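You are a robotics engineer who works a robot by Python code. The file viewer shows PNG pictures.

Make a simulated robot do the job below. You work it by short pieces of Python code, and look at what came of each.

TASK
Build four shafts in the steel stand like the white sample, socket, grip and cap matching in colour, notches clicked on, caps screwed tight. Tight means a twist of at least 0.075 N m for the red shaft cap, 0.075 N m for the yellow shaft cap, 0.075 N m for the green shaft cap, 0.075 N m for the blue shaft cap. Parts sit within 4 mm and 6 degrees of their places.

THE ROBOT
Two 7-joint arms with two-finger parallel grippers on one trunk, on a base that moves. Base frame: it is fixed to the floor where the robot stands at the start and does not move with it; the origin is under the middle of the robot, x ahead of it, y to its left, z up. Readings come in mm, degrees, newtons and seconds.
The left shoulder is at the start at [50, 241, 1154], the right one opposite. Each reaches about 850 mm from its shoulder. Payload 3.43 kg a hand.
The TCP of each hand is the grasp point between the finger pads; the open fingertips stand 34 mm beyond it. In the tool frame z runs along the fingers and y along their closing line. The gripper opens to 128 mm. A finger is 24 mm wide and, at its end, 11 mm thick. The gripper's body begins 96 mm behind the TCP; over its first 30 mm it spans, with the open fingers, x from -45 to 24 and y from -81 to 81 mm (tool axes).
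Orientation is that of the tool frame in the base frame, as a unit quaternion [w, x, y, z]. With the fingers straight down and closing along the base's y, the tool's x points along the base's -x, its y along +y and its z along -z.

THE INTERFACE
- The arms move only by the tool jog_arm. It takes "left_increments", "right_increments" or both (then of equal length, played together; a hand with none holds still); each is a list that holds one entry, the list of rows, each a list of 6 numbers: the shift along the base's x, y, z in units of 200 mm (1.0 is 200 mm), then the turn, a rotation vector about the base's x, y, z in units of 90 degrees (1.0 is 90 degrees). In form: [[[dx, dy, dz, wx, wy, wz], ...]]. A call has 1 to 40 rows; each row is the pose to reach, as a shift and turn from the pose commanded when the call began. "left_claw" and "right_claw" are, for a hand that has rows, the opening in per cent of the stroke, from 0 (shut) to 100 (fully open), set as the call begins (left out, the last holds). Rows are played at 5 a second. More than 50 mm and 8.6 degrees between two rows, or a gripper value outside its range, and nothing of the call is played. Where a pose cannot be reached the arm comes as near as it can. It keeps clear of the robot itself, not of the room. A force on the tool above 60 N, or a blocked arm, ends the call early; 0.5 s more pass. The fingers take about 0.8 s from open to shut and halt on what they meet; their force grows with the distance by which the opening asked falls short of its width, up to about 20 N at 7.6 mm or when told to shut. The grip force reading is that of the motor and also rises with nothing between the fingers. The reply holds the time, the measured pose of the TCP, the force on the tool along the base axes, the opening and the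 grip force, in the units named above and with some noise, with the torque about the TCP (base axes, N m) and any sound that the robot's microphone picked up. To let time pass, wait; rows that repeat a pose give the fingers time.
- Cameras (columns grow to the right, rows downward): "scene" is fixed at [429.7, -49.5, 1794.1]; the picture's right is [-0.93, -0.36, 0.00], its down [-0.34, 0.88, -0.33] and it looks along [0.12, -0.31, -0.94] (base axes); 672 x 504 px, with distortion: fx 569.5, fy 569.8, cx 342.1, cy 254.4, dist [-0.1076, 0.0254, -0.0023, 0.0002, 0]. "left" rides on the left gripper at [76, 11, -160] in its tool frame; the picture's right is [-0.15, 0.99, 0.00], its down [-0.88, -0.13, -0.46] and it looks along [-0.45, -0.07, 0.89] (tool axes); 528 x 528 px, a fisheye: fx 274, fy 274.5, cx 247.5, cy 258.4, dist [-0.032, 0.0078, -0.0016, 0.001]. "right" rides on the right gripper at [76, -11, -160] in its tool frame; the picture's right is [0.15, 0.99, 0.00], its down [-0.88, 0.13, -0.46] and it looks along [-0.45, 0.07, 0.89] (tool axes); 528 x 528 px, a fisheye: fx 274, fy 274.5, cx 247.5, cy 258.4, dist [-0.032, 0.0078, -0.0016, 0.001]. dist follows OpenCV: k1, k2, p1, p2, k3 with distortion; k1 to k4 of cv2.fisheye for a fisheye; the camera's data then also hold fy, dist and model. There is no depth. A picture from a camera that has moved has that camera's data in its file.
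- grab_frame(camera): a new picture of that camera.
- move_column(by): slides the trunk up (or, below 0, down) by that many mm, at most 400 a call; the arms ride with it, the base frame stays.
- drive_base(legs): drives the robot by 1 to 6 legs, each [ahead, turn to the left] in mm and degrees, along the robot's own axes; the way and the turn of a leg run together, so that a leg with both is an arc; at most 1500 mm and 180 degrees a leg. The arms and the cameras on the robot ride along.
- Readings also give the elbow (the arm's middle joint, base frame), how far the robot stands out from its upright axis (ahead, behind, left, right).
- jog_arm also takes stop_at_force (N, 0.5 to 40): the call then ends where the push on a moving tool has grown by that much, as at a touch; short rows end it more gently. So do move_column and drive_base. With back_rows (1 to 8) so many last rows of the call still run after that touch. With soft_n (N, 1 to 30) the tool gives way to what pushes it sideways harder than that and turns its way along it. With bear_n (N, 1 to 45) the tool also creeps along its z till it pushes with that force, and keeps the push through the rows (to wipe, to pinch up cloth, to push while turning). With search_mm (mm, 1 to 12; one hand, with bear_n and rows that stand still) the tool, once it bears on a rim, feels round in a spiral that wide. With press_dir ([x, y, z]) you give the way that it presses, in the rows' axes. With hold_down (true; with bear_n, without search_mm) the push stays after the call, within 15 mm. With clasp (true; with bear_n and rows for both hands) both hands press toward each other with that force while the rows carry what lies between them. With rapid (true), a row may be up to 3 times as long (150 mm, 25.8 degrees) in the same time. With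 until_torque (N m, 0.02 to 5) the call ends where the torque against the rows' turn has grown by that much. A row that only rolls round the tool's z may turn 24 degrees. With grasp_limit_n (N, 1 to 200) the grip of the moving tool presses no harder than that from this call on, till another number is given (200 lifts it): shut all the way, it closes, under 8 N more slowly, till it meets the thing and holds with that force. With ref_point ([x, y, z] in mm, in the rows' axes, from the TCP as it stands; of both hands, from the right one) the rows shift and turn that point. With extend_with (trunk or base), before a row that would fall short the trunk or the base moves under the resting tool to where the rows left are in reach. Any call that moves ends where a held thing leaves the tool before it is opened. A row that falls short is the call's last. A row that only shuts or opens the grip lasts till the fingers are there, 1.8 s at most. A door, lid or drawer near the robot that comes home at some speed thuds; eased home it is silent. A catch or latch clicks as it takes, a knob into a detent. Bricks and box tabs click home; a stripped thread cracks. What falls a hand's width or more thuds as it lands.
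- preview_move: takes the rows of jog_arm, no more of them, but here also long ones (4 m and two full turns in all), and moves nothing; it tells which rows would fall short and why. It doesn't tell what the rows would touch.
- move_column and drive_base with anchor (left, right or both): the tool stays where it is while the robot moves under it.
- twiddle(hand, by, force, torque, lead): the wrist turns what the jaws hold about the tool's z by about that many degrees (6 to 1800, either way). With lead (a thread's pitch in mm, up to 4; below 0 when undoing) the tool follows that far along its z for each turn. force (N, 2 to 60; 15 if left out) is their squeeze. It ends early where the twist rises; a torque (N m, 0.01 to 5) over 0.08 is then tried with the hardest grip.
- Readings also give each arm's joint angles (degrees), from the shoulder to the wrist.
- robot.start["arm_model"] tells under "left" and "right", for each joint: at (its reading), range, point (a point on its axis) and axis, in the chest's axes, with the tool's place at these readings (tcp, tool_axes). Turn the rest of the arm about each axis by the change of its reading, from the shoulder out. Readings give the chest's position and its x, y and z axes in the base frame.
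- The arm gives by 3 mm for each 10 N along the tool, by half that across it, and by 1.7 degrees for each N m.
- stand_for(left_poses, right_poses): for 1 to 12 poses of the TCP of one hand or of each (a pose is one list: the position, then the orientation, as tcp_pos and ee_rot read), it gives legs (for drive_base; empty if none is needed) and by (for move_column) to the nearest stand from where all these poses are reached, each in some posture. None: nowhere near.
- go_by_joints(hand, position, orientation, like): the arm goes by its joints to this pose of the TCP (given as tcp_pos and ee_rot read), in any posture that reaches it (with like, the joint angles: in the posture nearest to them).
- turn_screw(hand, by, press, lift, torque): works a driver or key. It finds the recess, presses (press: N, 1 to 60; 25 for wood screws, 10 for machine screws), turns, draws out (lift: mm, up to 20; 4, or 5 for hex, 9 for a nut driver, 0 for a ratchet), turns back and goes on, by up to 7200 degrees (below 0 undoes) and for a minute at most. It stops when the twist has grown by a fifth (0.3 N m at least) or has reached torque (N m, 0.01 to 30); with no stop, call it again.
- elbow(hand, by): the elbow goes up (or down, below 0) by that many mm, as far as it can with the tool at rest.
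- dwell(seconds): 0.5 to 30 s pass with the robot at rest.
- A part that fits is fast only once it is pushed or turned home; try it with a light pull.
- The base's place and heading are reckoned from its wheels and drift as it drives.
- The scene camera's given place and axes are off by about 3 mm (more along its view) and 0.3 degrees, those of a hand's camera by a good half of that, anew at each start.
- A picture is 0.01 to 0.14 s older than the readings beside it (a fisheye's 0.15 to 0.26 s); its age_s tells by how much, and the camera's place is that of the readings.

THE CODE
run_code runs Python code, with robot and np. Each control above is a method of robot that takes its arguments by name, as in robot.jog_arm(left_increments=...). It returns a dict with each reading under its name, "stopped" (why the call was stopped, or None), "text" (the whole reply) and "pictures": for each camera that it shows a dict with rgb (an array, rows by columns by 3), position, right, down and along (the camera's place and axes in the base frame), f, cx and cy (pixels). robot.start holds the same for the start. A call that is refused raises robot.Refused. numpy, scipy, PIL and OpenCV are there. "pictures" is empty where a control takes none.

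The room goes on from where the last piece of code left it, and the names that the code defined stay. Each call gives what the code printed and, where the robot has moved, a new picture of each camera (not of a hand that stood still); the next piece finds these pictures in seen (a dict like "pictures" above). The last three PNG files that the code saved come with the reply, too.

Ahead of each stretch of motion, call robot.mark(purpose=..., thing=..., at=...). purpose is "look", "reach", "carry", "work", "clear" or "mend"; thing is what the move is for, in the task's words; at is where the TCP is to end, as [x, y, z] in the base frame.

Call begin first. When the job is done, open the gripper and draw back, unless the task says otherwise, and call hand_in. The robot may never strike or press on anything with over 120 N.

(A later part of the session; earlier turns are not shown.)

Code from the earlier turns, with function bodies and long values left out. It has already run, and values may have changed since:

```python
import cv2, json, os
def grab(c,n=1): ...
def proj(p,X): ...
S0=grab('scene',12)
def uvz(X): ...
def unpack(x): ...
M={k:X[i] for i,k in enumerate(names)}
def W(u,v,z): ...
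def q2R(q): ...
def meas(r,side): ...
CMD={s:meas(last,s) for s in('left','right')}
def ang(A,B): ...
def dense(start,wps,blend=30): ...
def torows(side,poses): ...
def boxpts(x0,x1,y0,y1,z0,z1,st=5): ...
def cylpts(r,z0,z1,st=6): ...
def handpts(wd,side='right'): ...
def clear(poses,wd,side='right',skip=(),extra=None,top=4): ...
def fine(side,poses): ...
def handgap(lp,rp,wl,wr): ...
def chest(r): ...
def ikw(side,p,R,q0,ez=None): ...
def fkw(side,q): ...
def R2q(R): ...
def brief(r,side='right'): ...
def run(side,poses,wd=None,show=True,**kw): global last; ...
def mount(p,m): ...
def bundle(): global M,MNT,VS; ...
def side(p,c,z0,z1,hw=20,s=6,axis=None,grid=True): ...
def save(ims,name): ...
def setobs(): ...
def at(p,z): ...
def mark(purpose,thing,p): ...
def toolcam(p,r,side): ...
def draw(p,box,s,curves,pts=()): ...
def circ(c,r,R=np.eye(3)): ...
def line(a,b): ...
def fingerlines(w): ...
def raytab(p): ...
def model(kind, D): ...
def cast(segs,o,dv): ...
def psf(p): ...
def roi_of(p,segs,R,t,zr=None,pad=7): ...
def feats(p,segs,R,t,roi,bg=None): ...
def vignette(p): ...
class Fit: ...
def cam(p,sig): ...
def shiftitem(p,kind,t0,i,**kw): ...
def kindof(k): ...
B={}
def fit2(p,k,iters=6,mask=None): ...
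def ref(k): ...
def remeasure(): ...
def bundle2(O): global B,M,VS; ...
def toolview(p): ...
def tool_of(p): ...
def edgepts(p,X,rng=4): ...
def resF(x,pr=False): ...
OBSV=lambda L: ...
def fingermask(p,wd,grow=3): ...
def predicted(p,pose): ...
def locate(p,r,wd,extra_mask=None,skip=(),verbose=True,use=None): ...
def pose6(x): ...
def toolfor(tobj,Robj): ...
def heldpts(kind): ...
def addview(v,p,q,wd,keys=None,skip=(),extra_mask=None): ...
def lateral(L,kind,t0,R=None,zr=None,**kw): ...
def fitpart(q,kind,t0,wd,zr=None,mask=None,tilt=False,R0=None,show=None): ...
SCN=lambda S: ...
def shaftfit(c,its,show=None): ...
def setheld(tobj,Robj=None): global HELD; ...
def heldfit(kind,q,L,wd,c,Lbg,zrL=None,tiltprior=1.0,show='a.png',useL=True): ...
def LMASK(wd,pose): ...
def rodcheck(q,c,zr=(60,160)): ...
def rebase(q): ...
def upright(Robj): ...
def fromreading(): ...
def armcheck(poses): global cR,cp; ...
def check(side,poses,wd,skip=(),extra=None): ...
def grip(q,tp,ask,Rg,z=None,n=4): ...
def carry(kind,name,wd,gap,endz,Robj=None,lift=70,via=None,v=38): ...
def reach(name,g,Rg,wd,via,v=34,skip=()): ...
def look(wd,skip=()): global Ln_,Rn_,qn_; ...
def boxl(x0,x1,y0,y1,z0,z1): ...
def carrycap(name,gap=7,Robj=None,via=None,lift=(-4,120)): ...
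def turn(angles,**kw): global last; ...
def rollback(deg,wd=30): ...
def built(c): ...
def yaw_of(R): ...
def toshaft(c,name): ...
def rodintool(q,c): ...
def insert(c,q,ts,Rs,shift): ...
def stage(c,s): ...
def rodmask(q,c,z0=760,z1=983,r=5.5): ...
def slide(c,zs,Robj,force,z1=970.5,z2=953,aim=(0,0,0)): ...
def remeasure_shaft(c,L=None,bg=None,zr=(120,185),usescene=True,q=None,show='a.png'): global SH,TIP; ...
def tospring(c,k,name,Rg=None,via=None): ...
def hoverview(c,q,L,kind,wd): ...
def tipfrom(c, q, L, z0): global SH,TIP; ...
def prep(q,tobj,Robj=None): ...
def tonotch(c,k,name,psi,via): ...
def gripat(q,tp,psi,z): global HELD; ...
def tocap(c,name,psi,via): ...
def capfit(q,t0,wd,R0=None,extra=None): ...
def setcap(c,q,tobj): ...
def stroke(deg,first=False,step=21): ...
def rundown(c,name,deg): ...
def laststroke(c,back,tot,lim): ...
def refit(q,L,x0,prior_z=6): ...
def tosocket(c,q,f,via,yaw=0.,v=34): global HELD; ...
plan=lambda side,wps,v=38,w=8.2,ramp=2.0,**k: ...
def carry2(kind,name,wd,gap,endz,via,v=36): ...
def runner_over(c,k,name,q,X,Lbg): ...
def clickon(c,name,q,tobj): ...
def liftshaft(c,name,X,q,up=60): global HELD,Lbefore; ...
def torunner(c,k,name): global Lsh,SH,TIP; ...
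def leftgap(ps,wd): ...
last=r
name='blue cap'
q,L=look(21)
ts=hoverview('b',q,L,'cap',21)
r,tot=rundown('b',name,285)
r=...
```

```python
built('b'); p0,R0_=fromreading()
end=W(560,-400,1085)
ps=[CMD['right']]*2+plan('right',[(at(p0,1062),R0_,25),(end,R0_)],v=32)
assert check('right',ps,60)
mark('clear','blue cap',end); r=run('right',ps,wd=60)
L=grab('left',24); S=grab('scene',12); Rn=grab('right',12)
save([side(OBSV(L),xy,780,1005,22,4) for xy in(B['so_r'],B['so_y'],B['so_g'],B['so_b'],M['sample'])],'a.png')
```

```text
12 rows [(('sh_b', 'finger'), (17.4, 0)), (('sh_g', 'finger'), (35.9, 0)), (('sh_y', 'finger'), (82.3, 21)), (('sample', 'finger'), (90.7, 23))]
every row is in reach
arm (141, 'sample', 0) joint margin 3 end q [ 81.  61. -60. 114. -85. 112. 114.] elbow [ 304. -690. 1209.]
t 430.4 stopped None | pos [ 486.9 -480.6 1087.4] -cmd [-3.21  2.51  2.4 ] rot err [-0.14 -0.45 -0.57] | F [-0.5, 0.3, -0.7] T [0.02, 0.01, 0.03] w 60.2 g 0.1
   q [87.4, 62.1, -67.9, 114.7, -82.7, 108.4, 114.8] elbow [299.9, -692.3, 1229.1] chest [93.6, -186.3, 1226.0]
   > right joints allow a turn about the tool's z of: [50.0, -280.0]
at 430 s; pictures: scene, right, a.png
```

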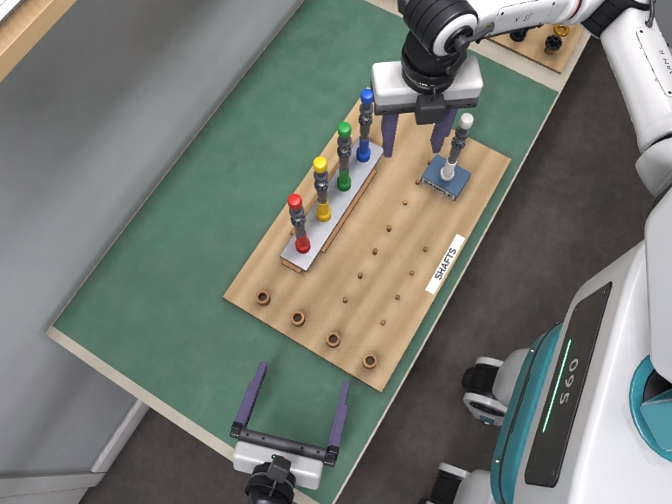

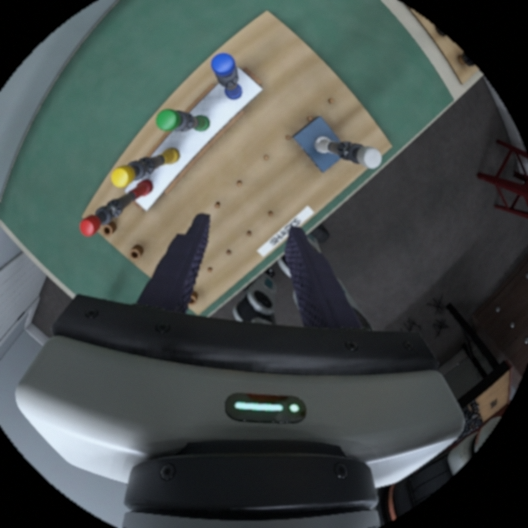

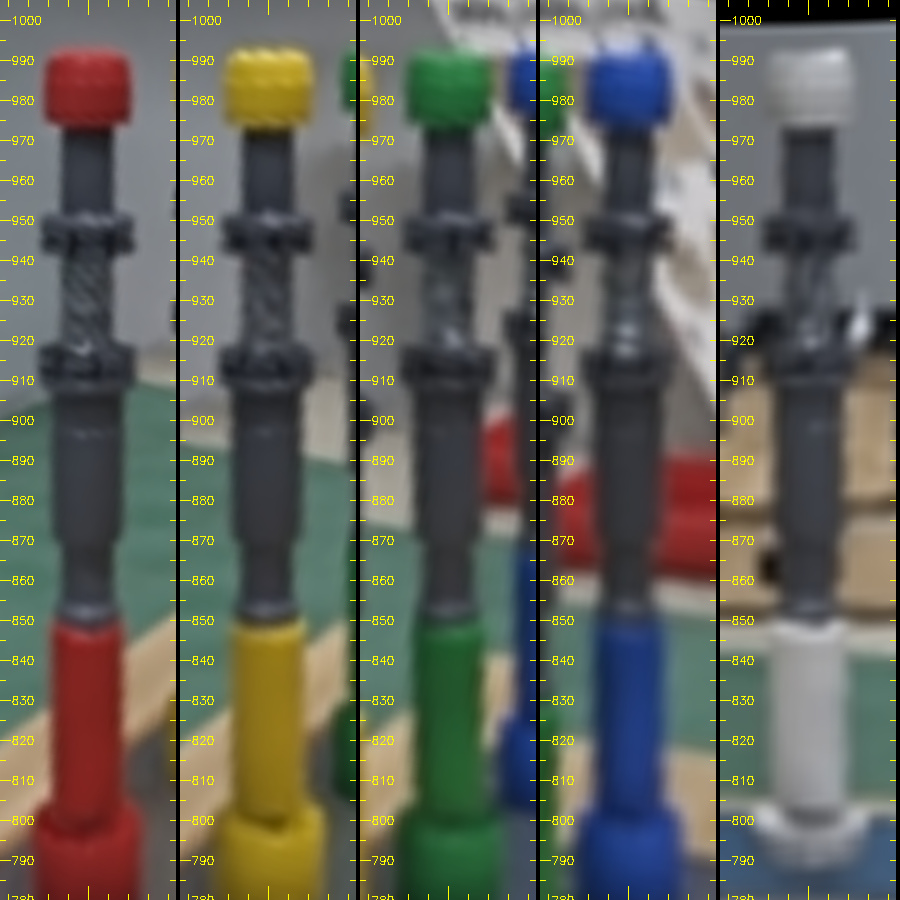

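```python
Sx=SCN(S); ims=[]
try: qq=locate(Rn,last,60)
except Exception as ex: print(ex); qq=predicted(Rn,fromreading())
for p,s_ in((Sx,7),(qq,6)):
    row=[]
    for c in 'rygb':
        xy=B['so_'+c]; cv=[circ(at(xy,989),10.6),circ(at(xy,801),13.6)]
        u=proj(p,at(xy,989))[0].astype(int); row.append(draw(p,(u[0]-20,u[1]-20,u[0]+20,u[1]+20),8,cv))
    ims.append(np.hstack(row))
save([np.vstack(ims)],'a.png')
save([cv2.resize(S0['rgb'][70:400,210:530],None,fx=2.5,fy=2.5,interpolation=cv2.INTER_CUBIC),cv2.resize(S['rgb'][70:400,210:530],None,fx=2.5,fy=2.5,interpolation=cv2.INTER_CUBIC)],'b.png')
```

```text
located 5 rms 0.38 true [ 490.22 -482.85 1088.73] true-read [ 3.32 -2.25  1.33] true-cmd [0.11 0.25 3.73] rot-cmd [-0.09 -0.47 -0.46]
at 430 s; pictures: a.png, b.png
```

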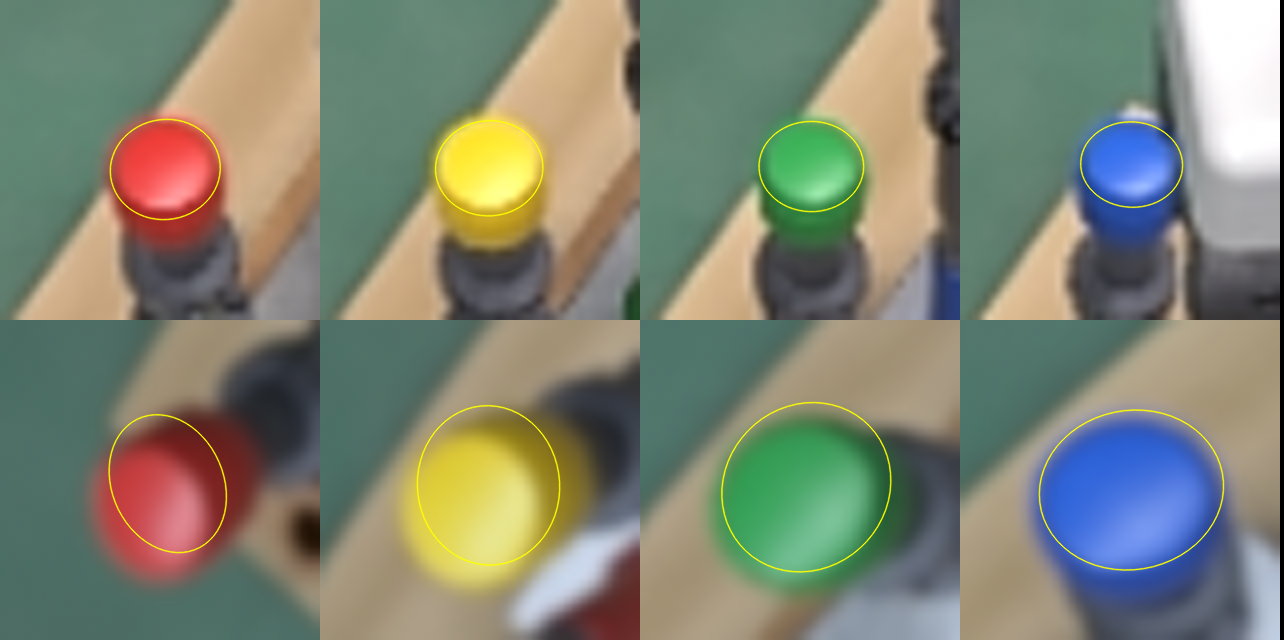

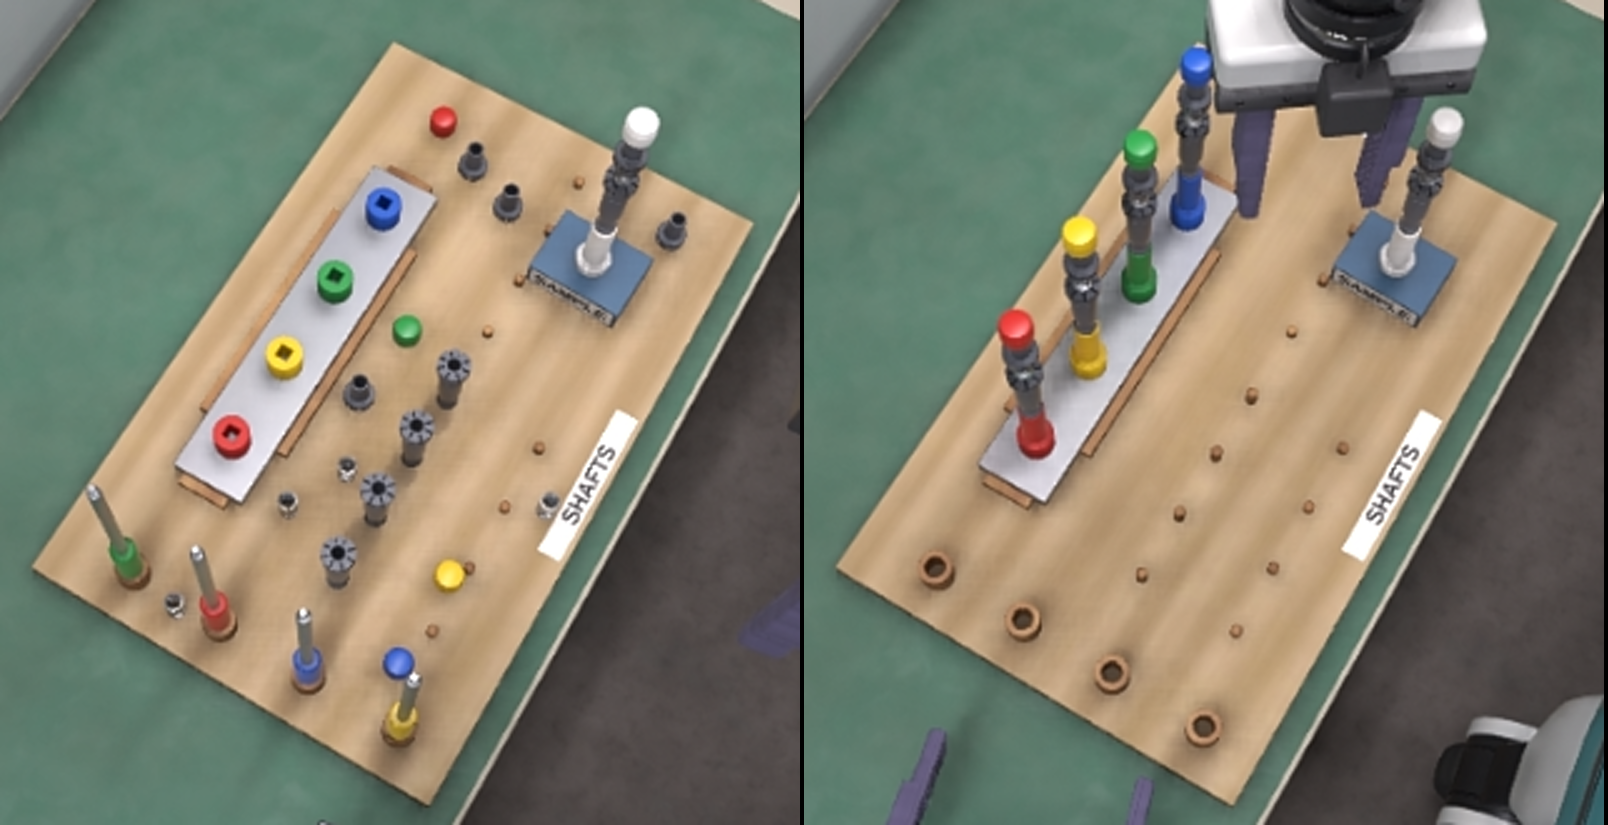

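Request:
hand_in()

```text
Handed in.
```

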